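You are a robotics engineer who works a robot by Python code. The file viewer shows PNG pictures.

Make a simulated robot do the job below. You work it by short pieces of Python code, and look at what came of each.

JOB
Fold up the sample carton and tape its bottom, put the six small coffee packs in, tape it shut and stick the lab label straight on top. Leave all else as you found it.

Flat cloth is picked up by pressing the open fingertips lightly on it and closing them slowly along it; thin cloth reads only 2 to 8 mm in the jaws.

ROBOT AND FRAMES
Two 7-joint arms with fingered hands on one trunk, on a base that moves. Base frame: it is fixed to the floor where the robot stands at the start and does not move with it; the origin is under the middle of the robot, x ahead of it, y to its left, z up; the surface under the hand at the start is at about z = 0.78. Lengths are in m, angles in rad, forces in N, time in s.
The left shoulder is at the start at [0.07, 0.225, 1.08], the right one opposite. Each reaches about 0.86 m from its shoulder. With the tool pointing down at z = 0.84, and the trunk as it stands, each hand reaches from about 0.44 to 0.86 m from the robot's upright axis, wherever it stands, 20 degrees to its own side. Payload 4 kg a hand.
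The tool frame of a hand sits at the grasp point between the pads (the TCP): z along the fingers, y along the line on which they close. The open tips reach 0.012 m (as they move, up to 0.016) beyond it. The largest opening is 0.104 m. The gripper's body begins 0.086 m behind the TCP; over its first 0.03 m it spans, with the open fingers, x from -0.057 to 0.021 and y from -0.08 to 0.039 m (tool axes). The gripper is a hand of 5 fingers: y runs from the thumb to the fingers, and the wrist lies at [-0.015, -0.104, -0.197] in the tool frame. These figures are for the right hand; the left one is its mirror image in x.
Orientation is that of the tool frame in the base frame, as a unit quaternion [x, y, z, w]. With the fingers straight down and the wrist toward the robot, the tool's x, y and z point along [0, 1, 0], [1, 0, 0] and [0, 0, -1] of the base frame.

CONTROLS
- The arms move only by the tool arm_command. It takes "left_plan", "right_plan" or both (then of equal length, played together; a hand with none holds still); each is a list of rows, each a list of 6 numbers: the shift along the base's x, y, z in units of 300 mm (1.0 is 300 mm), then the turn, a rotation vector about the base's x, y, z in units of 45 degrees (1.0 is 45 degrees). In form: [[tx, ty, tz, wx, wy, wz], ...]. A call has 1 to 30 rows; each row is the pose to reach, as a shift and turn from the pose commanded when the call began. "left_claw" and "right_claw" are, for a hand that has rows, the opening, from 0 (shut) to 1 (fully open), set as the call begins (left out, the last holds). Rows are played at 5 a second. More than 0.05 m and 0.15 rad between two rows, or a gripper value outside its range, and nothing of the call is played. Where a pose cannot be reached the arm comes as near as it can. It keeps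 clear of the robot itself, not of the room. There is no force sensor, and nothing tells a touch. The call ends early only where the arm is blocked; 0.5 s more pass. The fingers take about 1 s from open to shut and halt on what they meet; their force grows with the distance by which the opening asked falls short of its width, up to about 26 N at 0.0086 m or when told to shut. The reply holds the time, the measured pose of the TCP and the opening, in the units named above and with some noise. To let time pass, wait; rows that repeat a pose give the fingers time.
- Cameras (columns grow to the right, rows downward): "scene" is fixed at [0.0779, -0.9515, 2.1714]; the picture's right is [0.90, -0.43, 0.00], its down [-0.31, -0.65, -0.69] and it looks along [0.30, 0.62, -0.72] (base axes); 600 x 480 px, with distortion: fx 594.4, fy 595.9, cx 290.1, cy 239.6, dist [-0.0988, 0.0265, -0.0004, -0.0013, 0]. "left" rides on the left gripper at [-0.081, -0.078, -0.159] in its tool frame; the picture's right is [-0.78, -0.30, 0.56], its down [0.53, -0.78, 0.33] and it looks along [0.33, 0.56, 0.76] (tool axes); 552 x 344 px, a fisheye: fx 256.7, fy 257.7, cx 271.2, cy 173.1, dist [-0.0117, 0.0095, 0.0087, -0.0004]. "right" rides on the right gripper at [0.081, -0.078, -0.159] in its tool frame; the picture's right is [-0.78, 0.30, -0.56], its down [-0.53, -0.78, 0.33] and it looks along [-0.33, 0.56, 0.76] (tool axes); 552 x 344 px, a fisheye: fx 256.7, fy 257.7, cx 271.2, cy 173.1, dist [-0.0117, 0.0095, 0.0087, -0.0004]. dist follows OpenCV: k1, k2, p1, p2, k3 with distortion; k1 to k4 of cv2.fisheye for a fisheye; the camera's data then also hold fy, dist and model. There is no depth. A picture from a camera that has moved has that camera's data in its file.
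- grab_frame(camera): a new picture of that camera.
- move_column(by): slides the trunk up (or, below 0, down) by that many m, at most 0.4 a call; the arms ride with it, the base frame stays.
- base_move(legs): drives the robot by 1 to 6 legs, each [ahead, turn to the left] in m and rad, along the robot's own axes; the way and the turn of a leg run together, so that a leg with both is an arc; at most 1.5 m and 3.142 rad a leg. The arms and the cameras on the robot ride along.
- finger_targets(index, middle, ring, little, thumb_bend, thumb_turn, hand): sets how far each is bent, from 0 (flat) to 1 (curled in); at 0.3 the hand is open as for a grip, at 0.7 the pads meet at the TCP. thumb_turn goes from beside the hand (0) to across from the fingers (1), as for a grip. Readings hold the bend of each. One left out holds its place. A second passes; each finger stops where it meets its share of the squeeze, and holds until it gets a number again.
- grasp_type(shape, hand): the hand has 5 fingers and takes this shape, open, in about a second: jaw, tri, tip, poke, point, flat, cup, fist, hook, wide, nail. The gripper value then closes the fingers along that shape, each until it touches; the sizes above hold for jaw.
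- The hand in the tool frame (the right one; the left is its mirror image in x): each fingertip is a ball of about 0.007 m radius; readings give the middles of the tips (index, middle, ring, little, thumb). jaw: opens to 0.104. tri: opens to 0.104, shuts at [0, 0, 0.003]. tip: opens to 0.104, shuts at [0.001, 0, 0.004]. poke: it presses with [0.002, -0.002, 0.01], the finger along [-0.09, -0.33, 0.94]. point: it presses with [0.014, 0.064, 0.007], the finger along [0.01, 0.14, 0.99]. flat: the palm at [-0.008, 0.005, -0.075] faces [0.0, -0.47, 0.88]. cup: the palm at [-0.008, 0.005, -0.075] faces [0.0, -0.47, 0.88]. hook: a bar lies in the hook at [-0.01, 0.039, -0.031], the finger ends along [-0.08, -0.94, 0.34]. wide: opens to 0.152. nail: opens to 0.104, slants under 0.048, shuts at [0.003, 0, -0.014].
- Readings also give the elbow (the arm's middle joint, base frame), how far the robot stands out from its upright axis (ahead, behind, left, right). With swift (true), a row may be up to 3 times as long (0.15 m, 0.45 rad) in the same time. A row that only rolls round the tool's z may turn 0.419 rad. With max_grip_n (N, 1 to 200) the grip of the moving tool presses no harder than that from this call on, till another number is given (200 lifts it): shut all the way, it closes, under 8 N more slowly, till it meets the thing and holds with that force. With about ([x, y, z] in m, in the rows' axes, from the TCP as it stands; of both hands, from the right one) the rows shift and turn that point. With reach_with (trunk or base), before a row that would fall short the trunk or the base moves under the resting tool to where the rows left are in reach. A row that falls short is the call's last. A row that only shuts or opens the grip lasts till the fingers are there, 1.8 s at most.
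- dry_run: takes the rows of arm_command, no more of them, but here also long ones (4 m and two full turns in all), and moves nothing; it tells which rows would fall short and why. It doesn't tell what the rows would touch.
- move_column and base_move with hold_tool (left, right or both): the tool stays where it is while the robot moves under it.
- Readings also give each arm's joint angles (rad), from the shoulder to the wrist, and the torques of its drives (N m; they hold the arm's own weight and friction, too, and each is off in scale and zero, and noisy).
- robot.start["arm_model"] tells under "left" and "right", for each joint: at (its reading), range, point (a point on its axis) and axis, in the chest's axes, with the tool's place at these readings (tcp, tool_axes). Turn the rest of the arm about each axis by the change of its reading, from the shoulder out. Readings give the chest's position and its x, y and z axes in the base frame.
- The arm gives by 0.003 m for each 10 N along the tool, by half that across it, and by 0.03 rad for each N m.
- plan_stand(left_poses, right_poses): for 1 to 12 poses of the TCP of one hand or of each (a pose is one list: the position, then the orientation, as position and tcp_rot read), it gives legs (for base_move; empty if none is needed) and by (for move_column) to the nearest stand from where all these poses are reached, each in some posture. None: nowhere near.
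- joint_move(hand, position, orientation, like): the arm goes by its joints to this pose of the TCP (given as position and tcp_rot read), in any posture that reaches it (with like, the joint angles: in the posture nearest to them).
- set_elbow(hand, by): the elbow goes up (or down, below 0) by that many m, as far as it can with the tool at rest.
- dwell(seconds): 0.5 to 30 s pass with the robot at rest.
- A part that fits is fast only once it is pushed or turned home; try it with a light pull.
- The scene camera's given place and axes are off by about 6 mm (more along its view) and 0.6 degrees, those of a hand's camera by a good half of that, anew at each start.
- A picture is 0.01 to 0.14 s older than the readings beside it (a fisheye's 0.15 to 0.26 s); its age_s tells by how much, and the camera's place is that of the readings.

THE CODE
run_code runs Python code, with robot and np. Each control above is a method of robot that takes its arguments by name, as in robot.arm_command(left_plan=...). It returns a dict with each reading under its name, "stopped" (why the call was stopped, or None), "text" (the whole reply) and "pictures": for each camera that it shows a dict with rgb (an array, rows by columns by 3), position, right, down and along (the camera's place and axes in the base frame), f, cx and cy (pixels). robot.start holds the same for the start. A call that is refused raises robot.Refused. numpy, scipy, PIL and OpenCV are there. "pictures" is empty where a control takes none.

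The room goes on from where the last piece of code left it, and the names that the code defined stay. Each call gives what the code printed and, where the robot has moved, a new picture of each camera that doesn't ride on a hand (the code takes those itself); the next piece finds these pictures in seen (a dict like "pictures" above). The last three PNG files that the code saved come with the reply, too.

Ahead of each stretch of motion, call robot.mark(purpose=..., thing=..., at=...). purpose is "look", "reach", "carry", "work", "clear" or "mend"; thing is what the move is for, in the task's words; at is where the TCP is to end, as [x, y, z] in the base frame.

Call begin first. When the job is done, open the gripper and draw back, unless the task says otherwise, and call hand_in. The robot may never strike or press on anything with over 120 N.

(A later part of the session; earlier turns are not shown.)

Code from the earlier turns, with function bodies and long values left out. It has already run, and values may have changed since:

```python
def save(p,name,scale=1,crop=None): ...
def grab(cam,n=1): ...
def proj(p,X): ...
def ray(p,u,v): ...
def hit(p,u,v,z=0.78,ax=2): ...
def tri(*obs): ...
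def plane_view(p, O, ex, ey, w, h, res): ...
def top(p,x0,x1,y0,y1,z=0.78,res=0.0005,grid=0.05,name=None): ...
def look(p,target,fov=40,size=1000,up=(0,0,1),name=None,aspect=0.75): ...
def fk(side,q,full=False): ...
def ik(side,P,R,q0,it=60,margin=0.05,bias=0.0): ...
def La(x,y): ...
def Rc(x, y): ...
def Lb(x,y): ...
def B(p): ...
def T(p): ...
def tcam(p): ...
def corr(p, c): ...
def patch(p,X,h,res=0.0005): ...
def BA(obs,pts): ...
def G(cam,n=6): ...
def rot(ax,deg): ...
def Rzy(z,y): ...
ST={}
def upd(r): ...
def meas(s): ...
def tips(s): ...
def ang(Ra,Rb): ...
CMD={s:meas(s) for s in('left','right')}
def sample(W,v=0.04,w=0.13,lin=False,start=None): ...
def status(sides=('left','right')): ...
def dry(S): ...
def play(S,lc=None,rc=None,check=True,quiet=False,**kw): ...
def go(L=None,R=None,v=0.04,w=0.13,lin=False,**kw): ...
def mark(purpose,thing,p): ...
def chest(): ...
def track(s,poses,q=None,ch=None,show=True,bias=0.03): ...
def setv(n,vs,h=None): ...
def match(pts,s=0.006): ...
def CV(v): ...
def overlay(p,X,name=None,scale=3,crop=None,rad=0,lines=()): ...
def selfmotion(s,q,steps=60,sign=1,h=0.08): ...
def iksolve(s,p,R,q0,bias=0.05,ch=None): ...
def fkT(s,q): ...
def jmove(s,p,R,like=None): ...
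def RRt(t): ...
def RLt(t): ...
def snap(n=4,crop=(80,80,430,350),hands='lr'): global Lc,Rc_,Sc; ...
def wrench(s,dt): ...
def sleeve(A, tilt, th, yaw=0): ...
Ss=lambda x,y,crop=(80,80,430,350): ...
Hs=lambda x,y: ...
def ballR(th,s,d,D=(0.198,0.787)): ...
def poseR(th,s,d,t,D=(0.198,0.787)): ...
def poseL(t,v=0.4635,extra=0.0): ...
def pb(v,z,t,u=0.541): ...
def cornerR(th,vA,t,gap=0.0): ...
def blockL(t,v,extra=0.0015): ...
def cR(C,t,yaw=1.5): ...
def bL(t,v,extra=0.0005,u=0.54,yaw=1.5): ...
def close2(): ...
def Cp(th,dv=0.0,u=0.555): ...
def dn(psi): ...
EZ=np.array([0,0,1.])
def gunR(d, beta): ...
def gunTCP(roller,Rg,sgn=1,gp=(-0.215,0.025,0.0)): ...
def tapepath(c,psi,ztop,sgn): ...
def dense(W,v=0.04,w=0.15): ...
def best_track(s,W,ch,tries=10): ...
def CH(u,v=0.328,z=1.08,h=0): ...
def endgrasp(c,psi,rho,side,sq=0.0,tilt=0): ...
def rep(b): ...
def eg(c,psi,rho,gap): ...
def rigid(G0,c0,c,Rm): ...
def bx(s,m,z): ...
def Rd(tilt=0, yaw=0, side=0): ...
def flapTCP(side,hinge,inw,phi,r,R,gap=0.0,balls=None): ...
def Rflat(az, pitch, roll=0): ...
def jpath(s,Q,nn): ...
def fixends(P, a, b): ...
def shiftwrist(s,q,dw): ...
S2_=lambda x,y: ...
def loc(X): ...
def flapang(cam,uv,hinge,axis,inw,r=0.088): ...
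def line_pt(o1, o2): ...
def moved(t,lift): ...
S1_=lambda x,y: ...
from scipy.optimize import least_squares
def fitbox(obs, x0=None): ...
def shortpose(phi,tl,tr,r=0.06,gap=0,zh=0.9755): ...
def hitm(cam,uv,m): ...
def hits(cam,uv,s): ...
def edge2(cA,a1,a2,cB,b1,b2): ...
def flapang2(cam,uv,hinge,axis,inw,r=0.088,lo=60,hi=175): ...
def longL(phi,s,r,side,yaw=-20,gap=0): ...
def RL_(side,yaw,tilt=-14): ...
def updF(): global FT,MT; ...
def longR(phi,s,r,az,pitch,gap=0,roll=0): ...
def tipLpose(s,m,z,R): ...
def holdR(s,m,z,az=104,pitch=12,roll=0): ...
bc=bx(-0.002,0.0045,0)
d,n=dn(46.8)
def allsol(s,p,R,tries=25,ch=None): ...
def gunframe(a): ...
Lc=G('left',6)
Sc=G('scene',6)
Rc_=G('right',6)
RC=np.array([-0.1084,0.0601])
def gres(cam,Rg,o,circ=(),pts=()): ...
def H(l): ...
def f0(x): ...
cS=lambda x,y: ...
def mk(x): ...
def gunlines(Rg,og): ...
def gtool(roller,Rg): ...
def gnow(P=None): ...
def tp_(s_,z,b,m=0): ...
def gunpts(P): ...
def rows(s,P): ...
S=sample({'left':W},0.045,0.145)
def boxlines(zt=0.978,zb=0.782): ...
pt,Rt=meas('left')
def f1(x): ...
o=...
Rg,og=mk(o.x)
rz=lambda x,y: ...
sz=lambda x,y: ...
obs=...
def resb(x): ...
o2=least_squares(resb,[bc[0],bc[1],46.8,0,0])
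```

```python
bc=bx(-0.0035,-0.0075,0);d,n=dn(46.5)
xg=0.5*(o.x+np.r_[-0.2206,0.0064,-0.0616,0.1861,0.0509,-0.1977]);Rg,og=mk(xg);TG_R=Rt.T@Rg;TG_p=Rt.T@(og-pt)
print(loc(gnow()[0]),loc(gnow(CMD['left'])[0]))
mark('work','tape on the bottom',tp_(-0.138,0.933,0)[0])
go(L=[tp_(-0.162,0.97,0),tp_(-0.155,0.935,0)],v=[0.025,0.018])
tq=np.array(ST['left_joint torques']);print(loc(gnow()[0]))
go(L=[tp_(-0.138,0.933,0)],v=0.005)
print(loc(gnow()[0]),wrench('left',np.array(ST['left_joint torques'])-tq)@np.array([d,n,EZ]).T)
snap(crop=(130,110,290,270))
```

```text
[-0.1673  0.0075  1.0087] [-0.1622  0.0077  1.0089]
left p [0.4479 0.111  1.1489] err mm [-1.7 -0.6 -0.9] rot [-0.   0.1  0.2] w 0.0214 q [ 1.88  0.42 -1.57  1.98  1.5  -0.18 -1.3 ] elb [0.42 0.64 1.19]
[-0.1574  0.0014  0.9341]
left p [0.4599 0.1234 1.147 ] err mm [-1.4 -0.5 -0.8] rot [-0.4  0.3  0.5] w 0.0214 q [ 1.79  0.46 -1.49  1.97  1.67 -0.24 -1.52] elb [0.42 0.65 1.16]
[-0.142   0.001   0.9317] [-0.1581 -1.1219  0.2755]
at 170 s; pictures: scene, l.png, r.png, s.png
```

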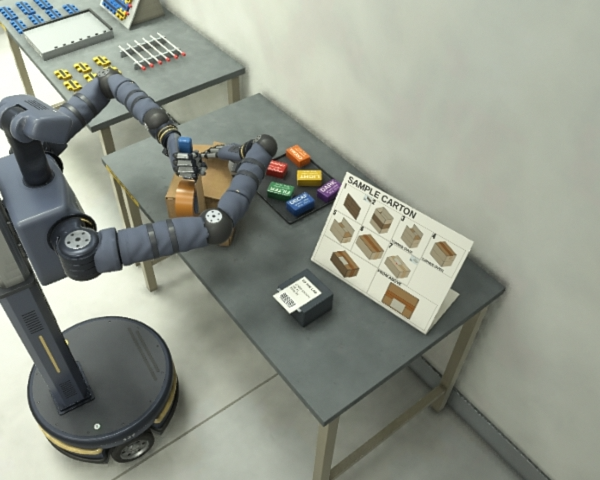

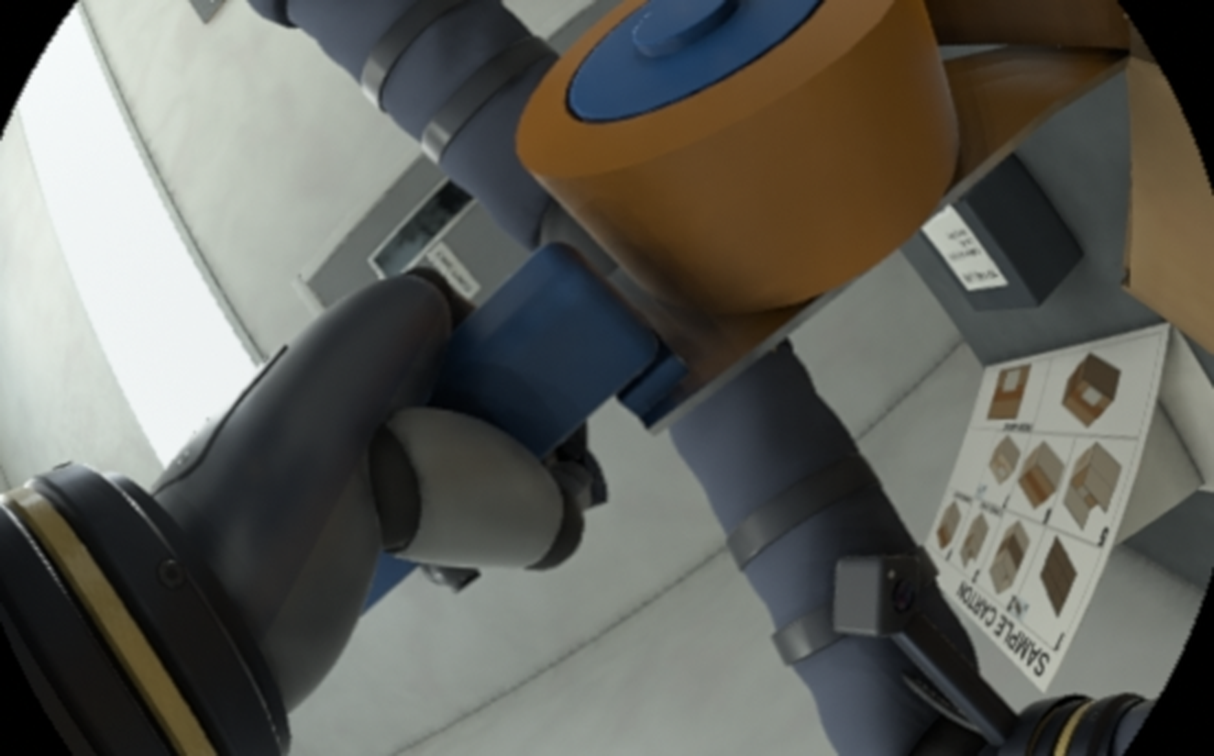

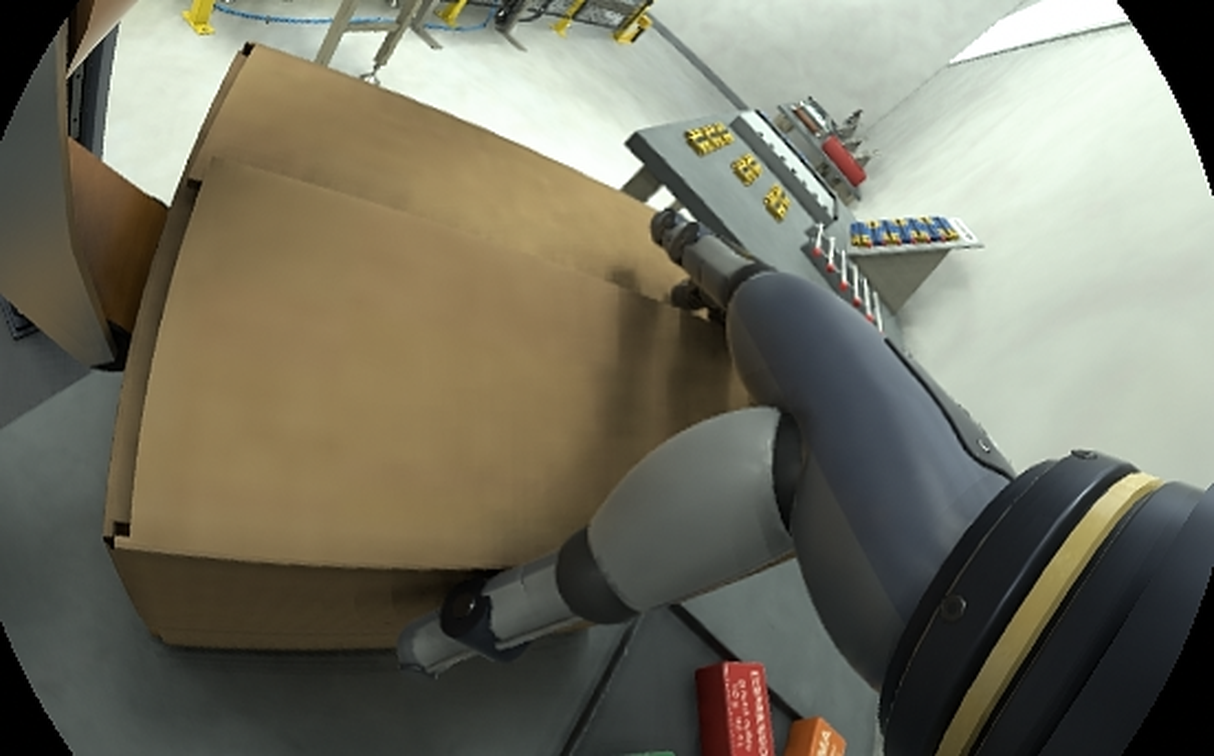

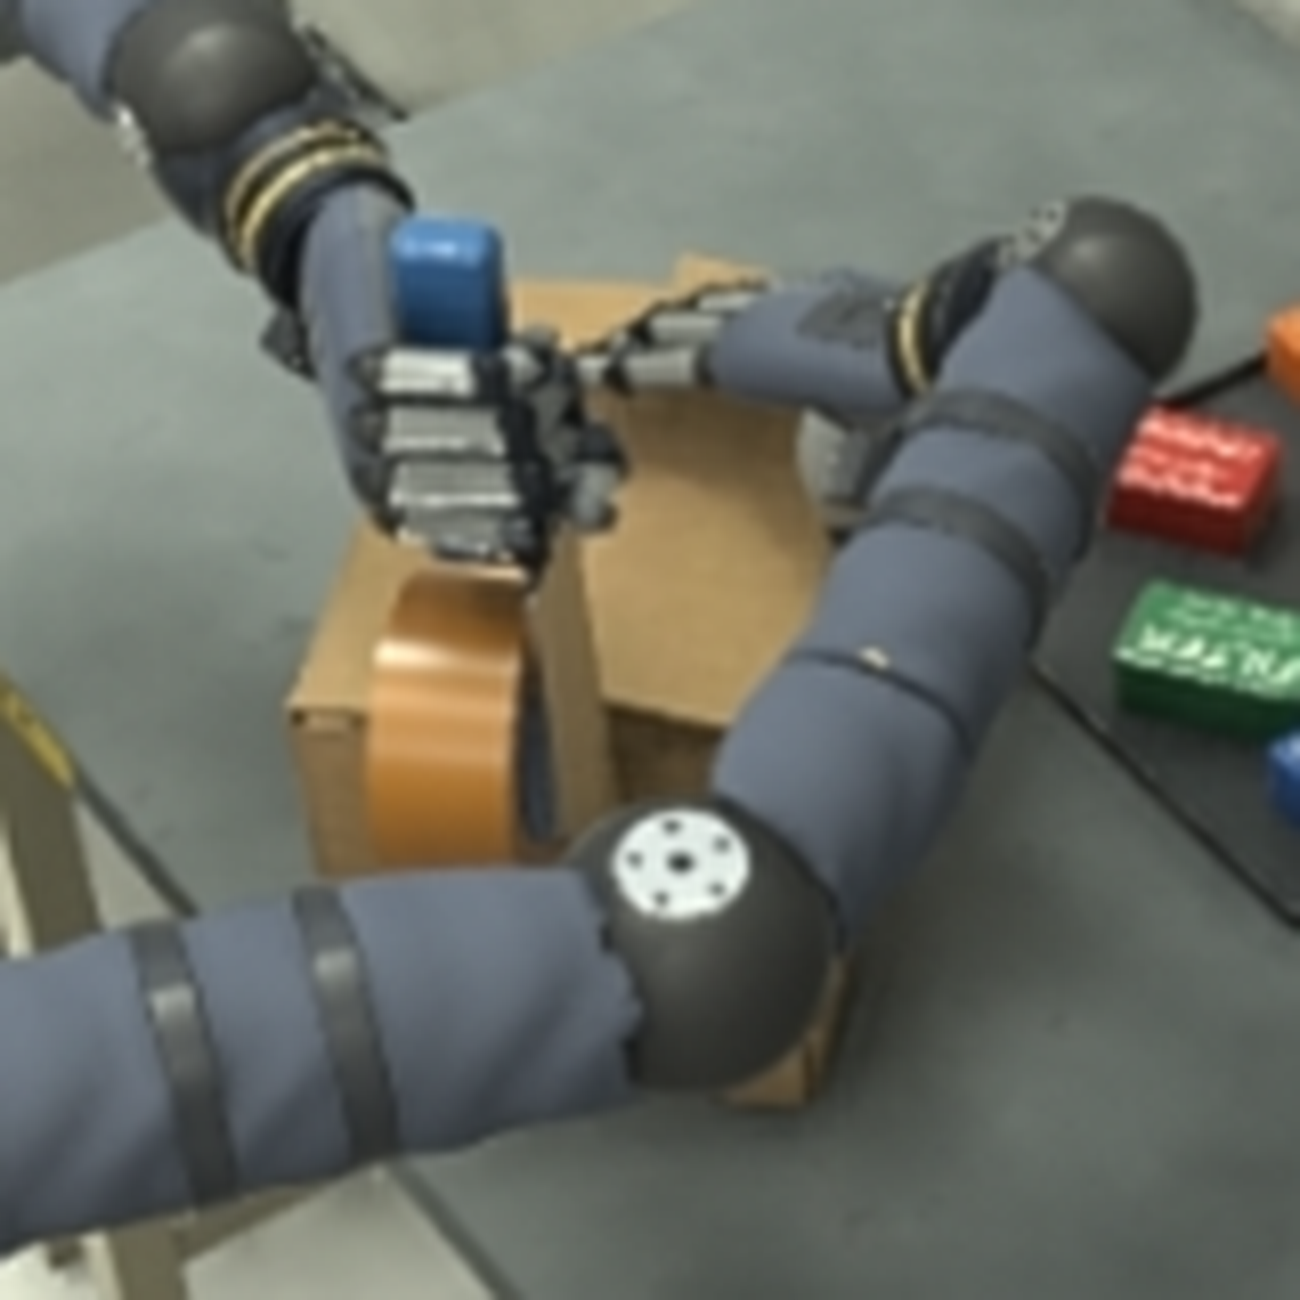

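```python
pt,Rt=meas('left');RgL,ogL=mk(o.x)
print('cam',loc(Lc['position']),'roller by left-cam fit',loc(ogL))
print('wall top edge',[loc(hit(Lc,*Hs(*q),0.975)) for q in [(1122,287),(1127,200),(1129,100),(1128,50)]])
overlay(Lc,[],'l.png',8,(420,0,552,140),lines=gunlines(RgL,ogL));overlay(Rc_,[],'r.png',8,(0,0,120,180),lines=gunlines(RgL,ogL));
```

```text
cam [-0.0699  0.0772  1.0921] roller by left-cam fit [-0.1397  0.0021  0.9306]
wall top edge [array([-0.1207, -0.0829,  0.975 ]), array([-0.1233, -0.0466,  0.975 ]), array([-0.1244, -0.0144,  0.975 ]), array([-0.1247, -0.0009,  0.975 ])]
at 170 s; pictures: l.png, r.png
```

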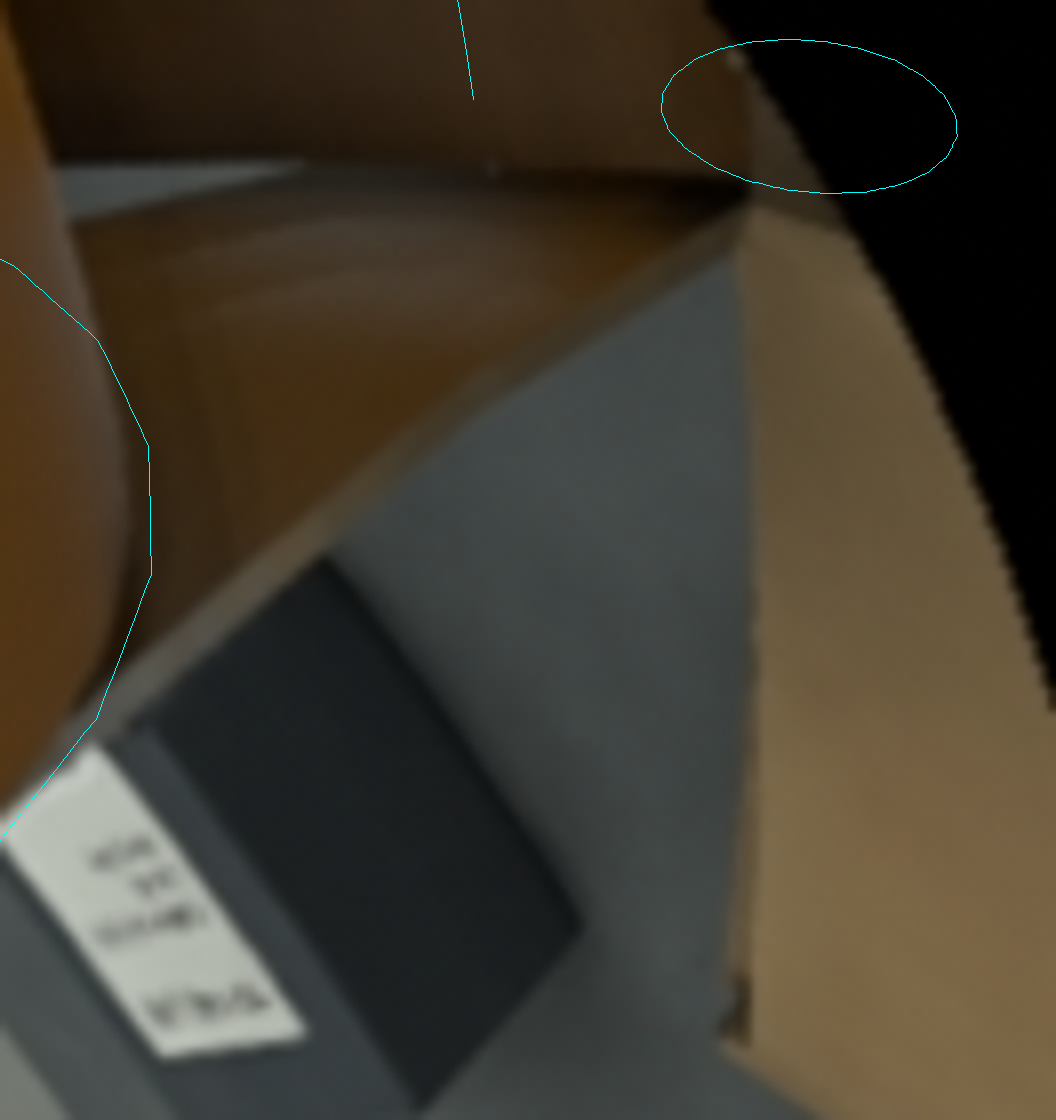

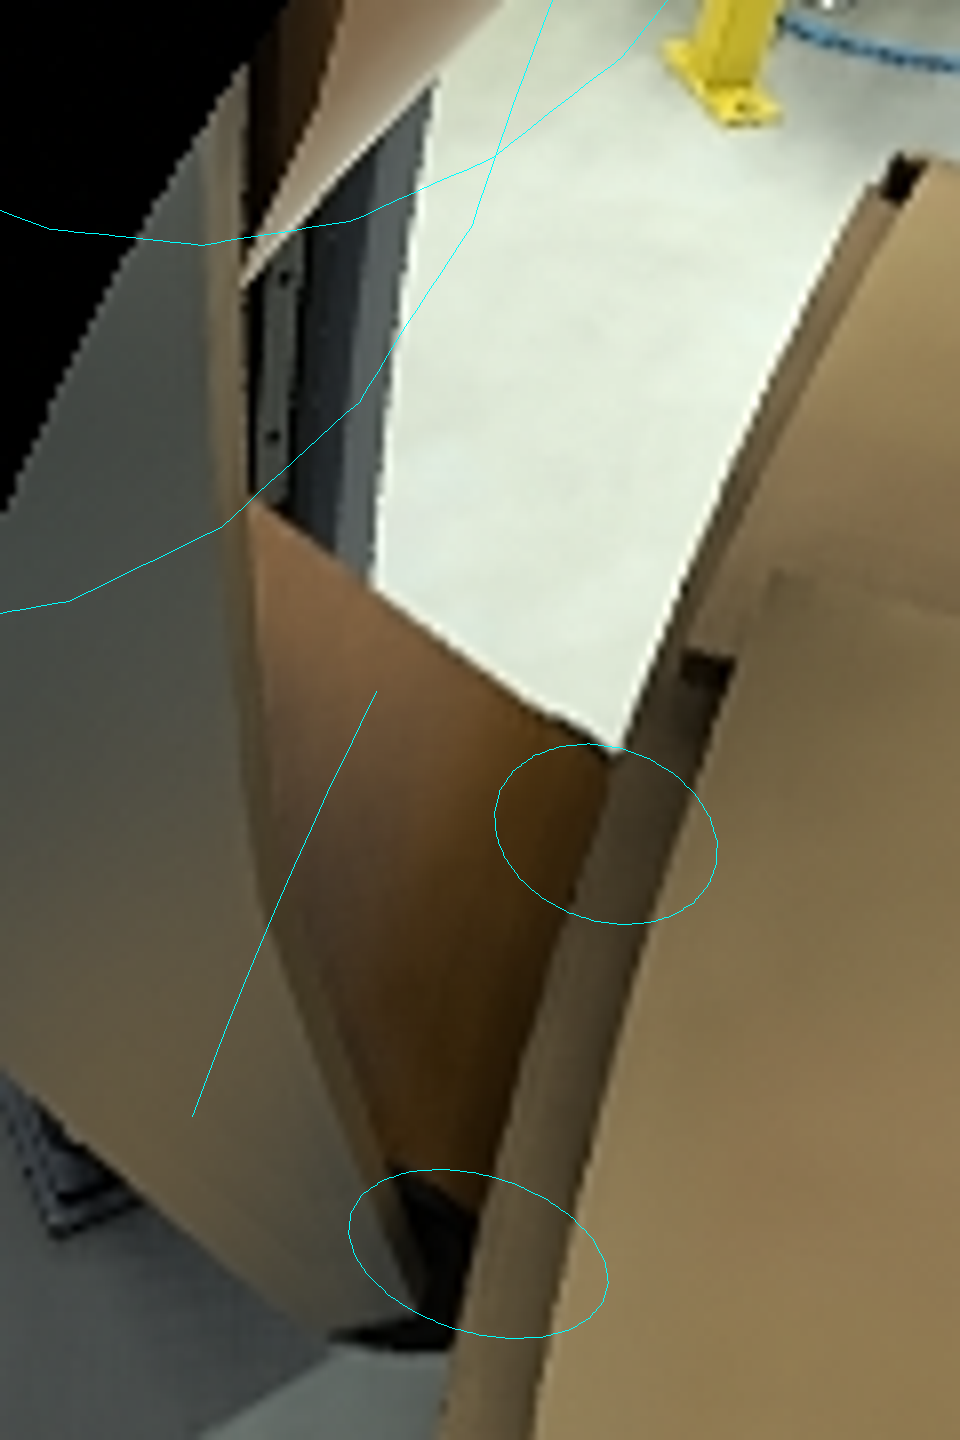

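```python
mark('work','tape on the bottom',tp_(-0.075,0.988,10)[0])
go(L=[tp_(-0.1345,0.933,0)],v=0.003)
print(loc(gnow()[0]),wrench('left',np.array(ST['left_joint torques'])-tq)@np.array([d,n,EZ]).T)
go(L=[tp_(-0.1345,0.972,0),tp_(-0.134,0.990,1),tp_(-0.127,1.002,3),tp_(-0.113,1.000,5),tp_(-0.108,0.989,6),tp_(-0.075,0.988,10)],v=[0.008,0.007,0.006,0.006,0.005,0.008],lin=True)
print(loc(gnow()[0]))
snap(crop=(130,110,290,270))
```

```text
left p [0.462  0.1252 1.1483] err mm [-1.7 -1.3  0.5] rot [-0.7  0.7  0.5] w 0.0214 q [ 1.78  0.47 -1.48  1.96  1.69 -0.25 -1.54] elb [0.42 0.65 1.16]
[-0.1408  0.001   0.9328] [ 2.8085  2.0037 -0.2046]
left p [0.5295 0.1956 1.2081] err mm [-1.4 -1.7 -0.1] rot [-0.1  0.2  0.2] w 0.0214 q [ 1.51  0.55 -1.06  1.8   2.12 -0.56 -2.  ] elb [0.42 0.68 1.09]
[-0.0782  0.0003  0.988 ]
at 177 s; pictures: scene, l.png, r.png, s.png
```

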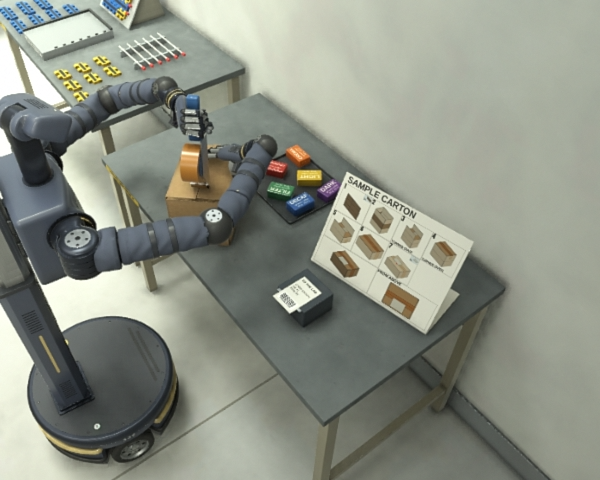

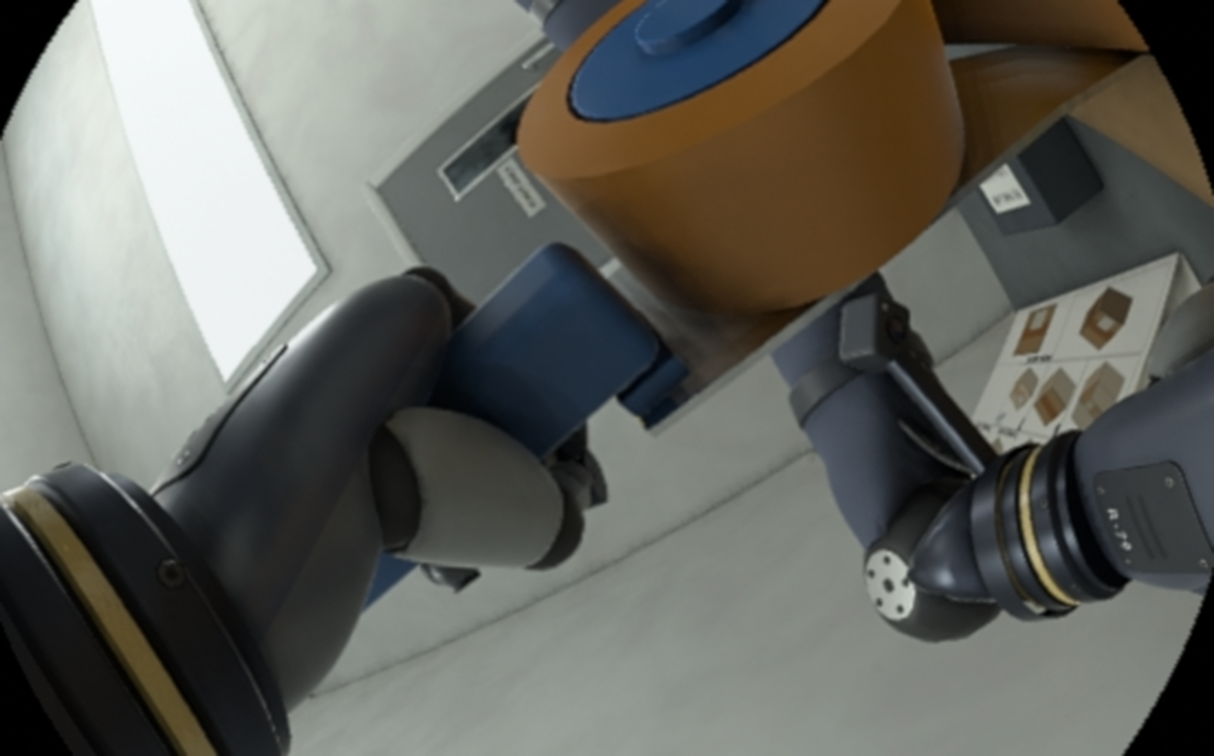

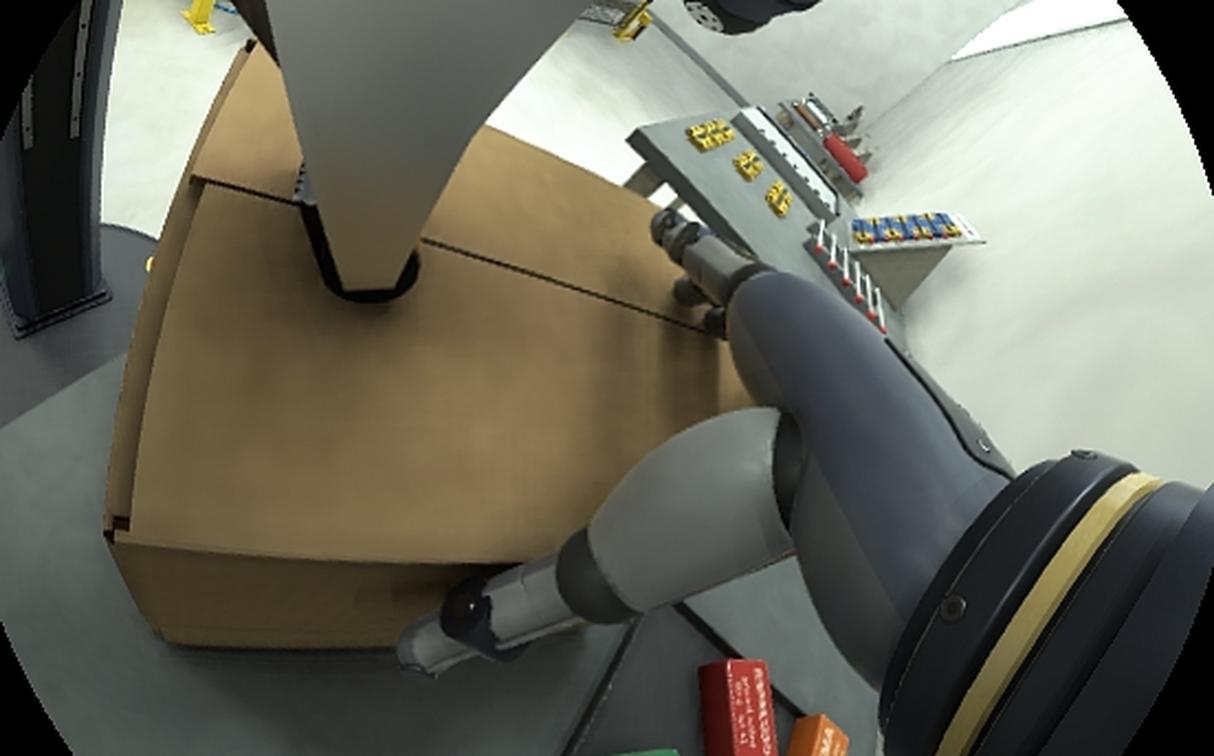

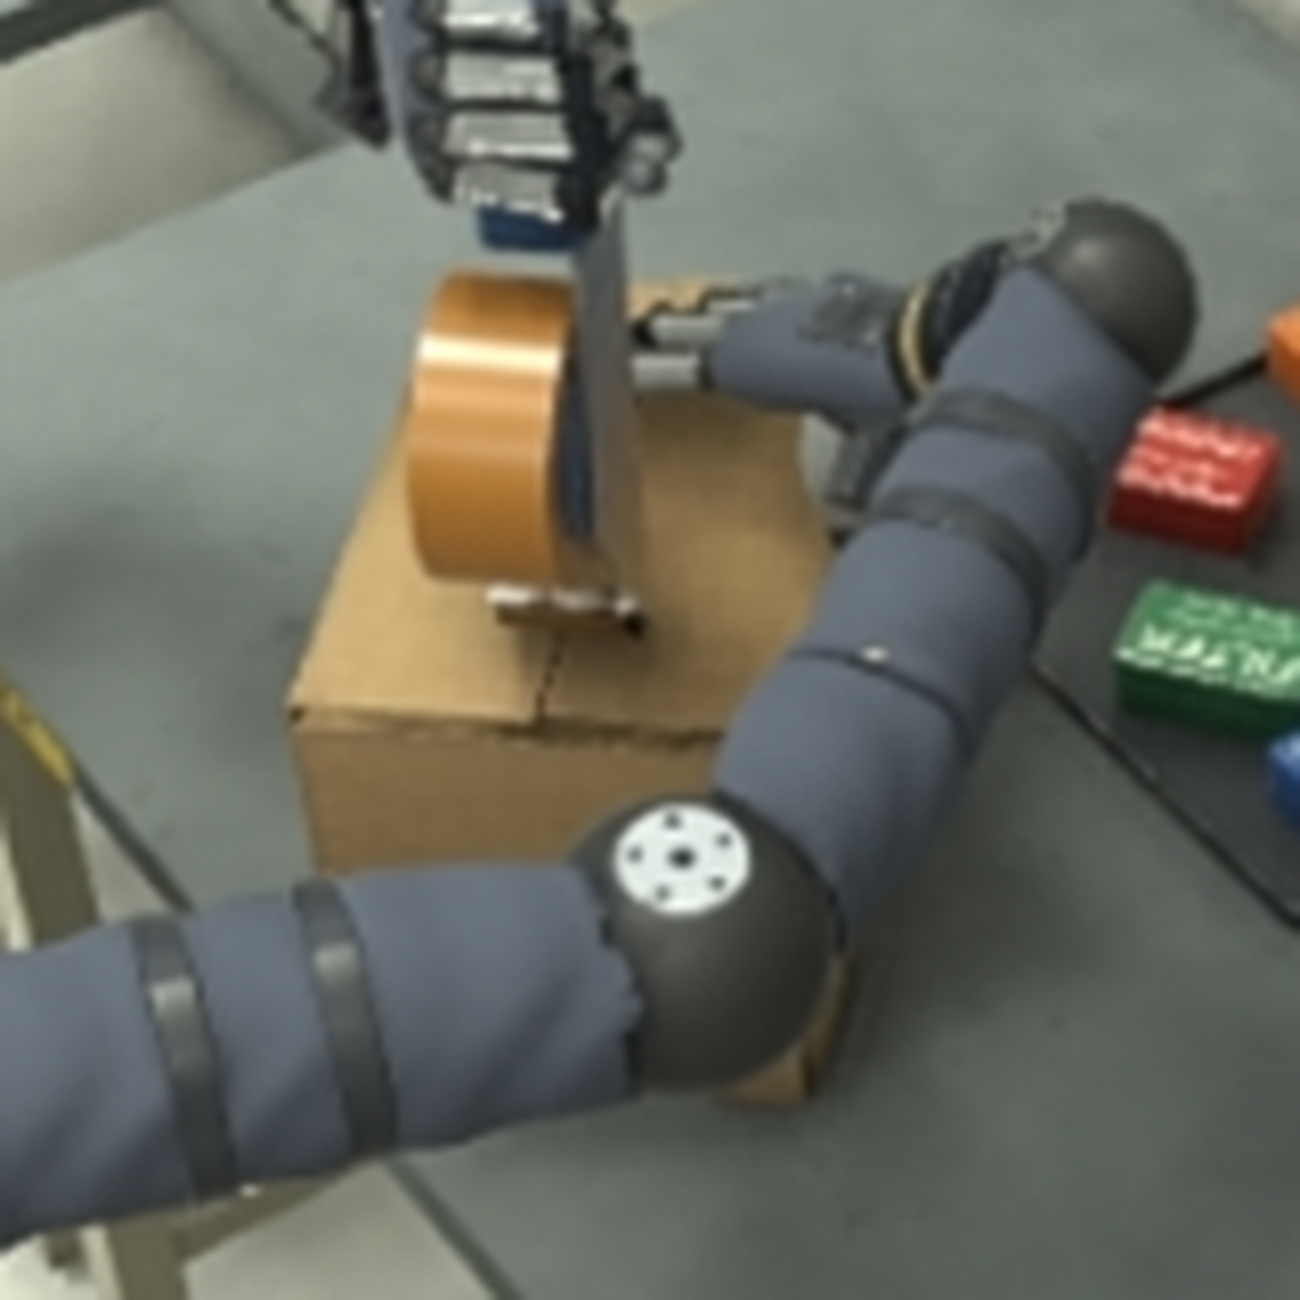

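```python
mark('mend','tape on the bottom',tp_(-0.128,0.933,-15)[0])
go(L=[tp_(-0.09,1.012,6),tp_(-0.145,1.012,-3),tp_(-0.158,0.975,-10),tp_(-0.150,0.937,-15)],v=[0.015,0.025,0.02,0.018])
tq=np.array(ST['left_joint torques']);print(loc(gnow()[0]))
go(L=[tp_(-0.128,0.933,-15)],v=0.005)
print(loc(gnow()[0]),wrench('left',np.array(ST['left_joint torques'])-tq)@np.array([d,n,EZ]).T)
go(L=[tp_(-0.128,0.962,-15)],v=0.006)
print(loc(gnow()[0]),wrench('left',np.array(ST['left_joint torques'])-tq)@np.array([d,n,EZ]).T)
snap(crop=(130,110,290,270))
```

```text
left p [0.414  0.076  1.1341] err mm [-2.  -0.1  2.5] rot [-0.4  0.1  0.3] w 0.0214 q [ 1.99  0.26 -1.58  1.97  1.28 -0.37 -1.12] elb [0.41 0.59 1.22]
[-0.1531  0.0013  0.9386]
left p [0.4285 0.092  1.1289] err mm [-2.6 -0.1  1.3] rot [-1.1  1.   0.6] w 0.0214 q [ 1.99  0.32 -1.62  1.98  1.35 -0.32 -1.19] elb [0.41 0.6  1.22]
[-0.1354  0.0028  0.9318] [ 3.1761  1.4947 -1.3155]
left p [0.429  0.0919 1.157 ] err mm [-2.1 -0.2  0.4] rot [-1.1  0.9  0.6] w 0.0214 q [ 2.05  0.32 -1.6   1.94  1.54 -0.32 -1.32] elb [0.4  0.61 1.24]
[-0.1352  0.0021  0.9598] [ 1.5755 -1.3134 -0.297 ]
at 182 s; pictures: scene, l.png, r.png, s.png
```

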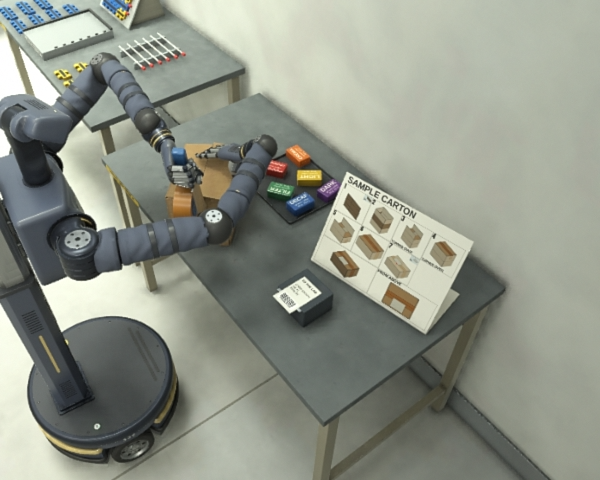

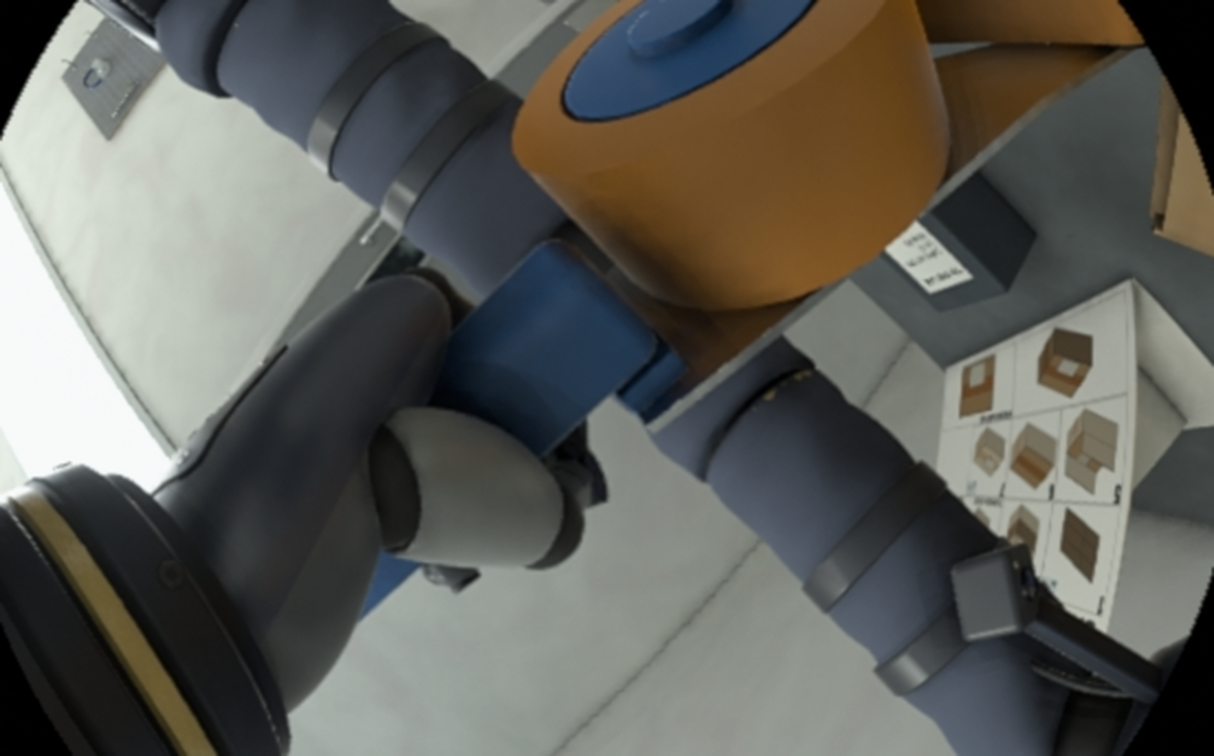

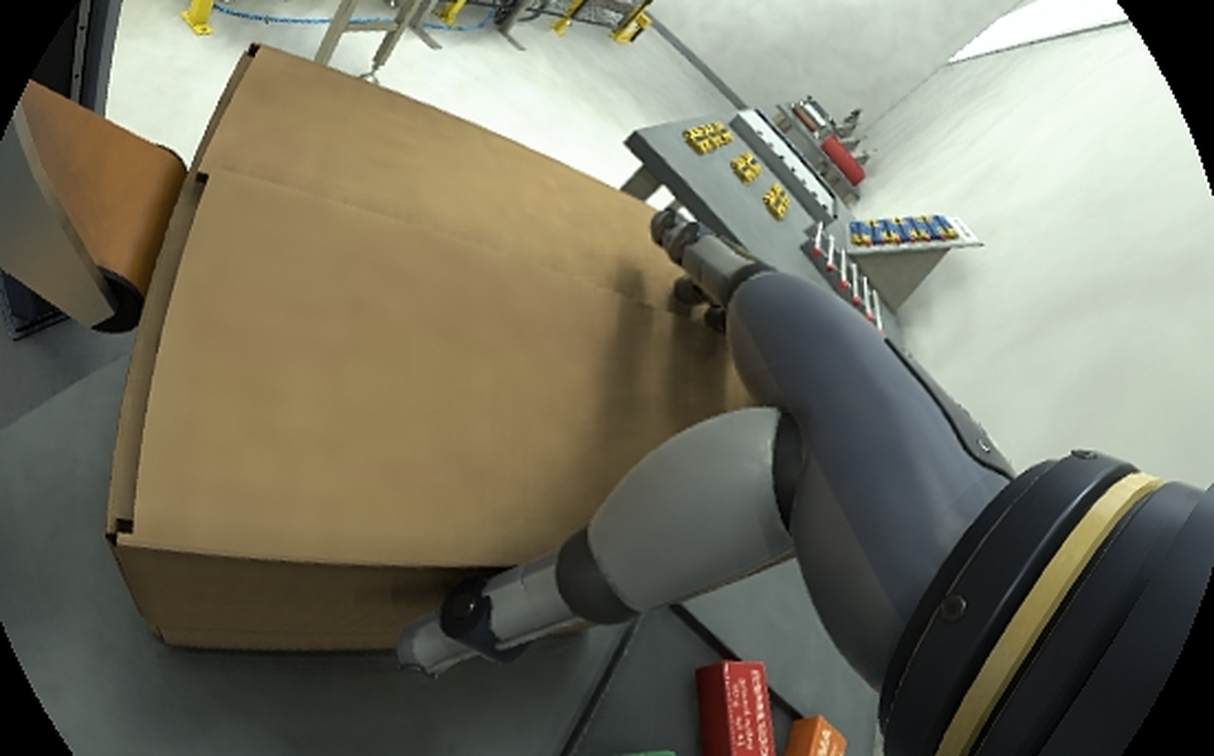

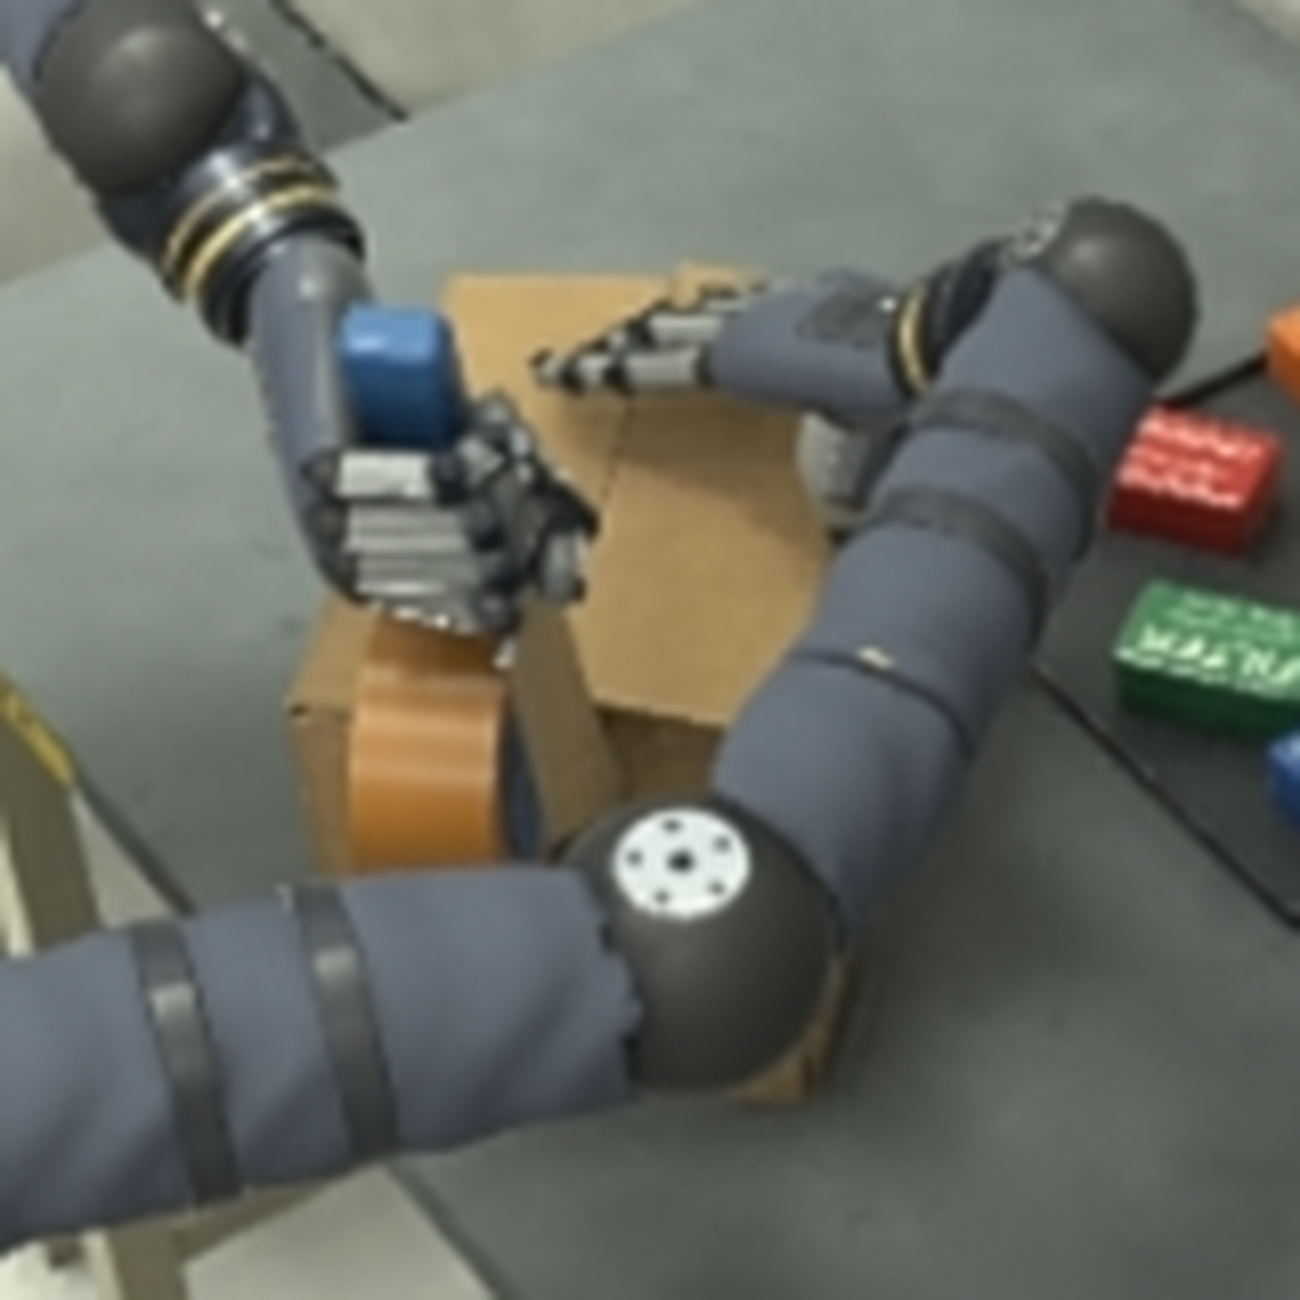

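```python
mark('work','tape on the bottom',tp_(-0.105,0.987,25)[0])
go(L=[tp_(-0.129,0.976,-11),tp_(-0.131,0.988,-5),tp_(-0.126,0.996,3),tp_(-0.116,0.993,14),tp_(-0.108,0.987,25)],v=0.006,w=0.1,lin=True)
print(loc(gnow()[0]))
snap(crop=(130,110,290,270))
```

```text
left p [0.5456 0.2151 1.201 ] err mm [-2.1  0.2 -1.7] rot [-0.   0.3  0.2] w 0.0213 q [ 1.34  0.57 -0.96  1.8   2.28 -0.48 -2.07] elb [0.41 0.68 1.04]
[-0.1105  0.0023  0.9858]
at 190 s; pictures: scene, l.png, r.png, s.png
```

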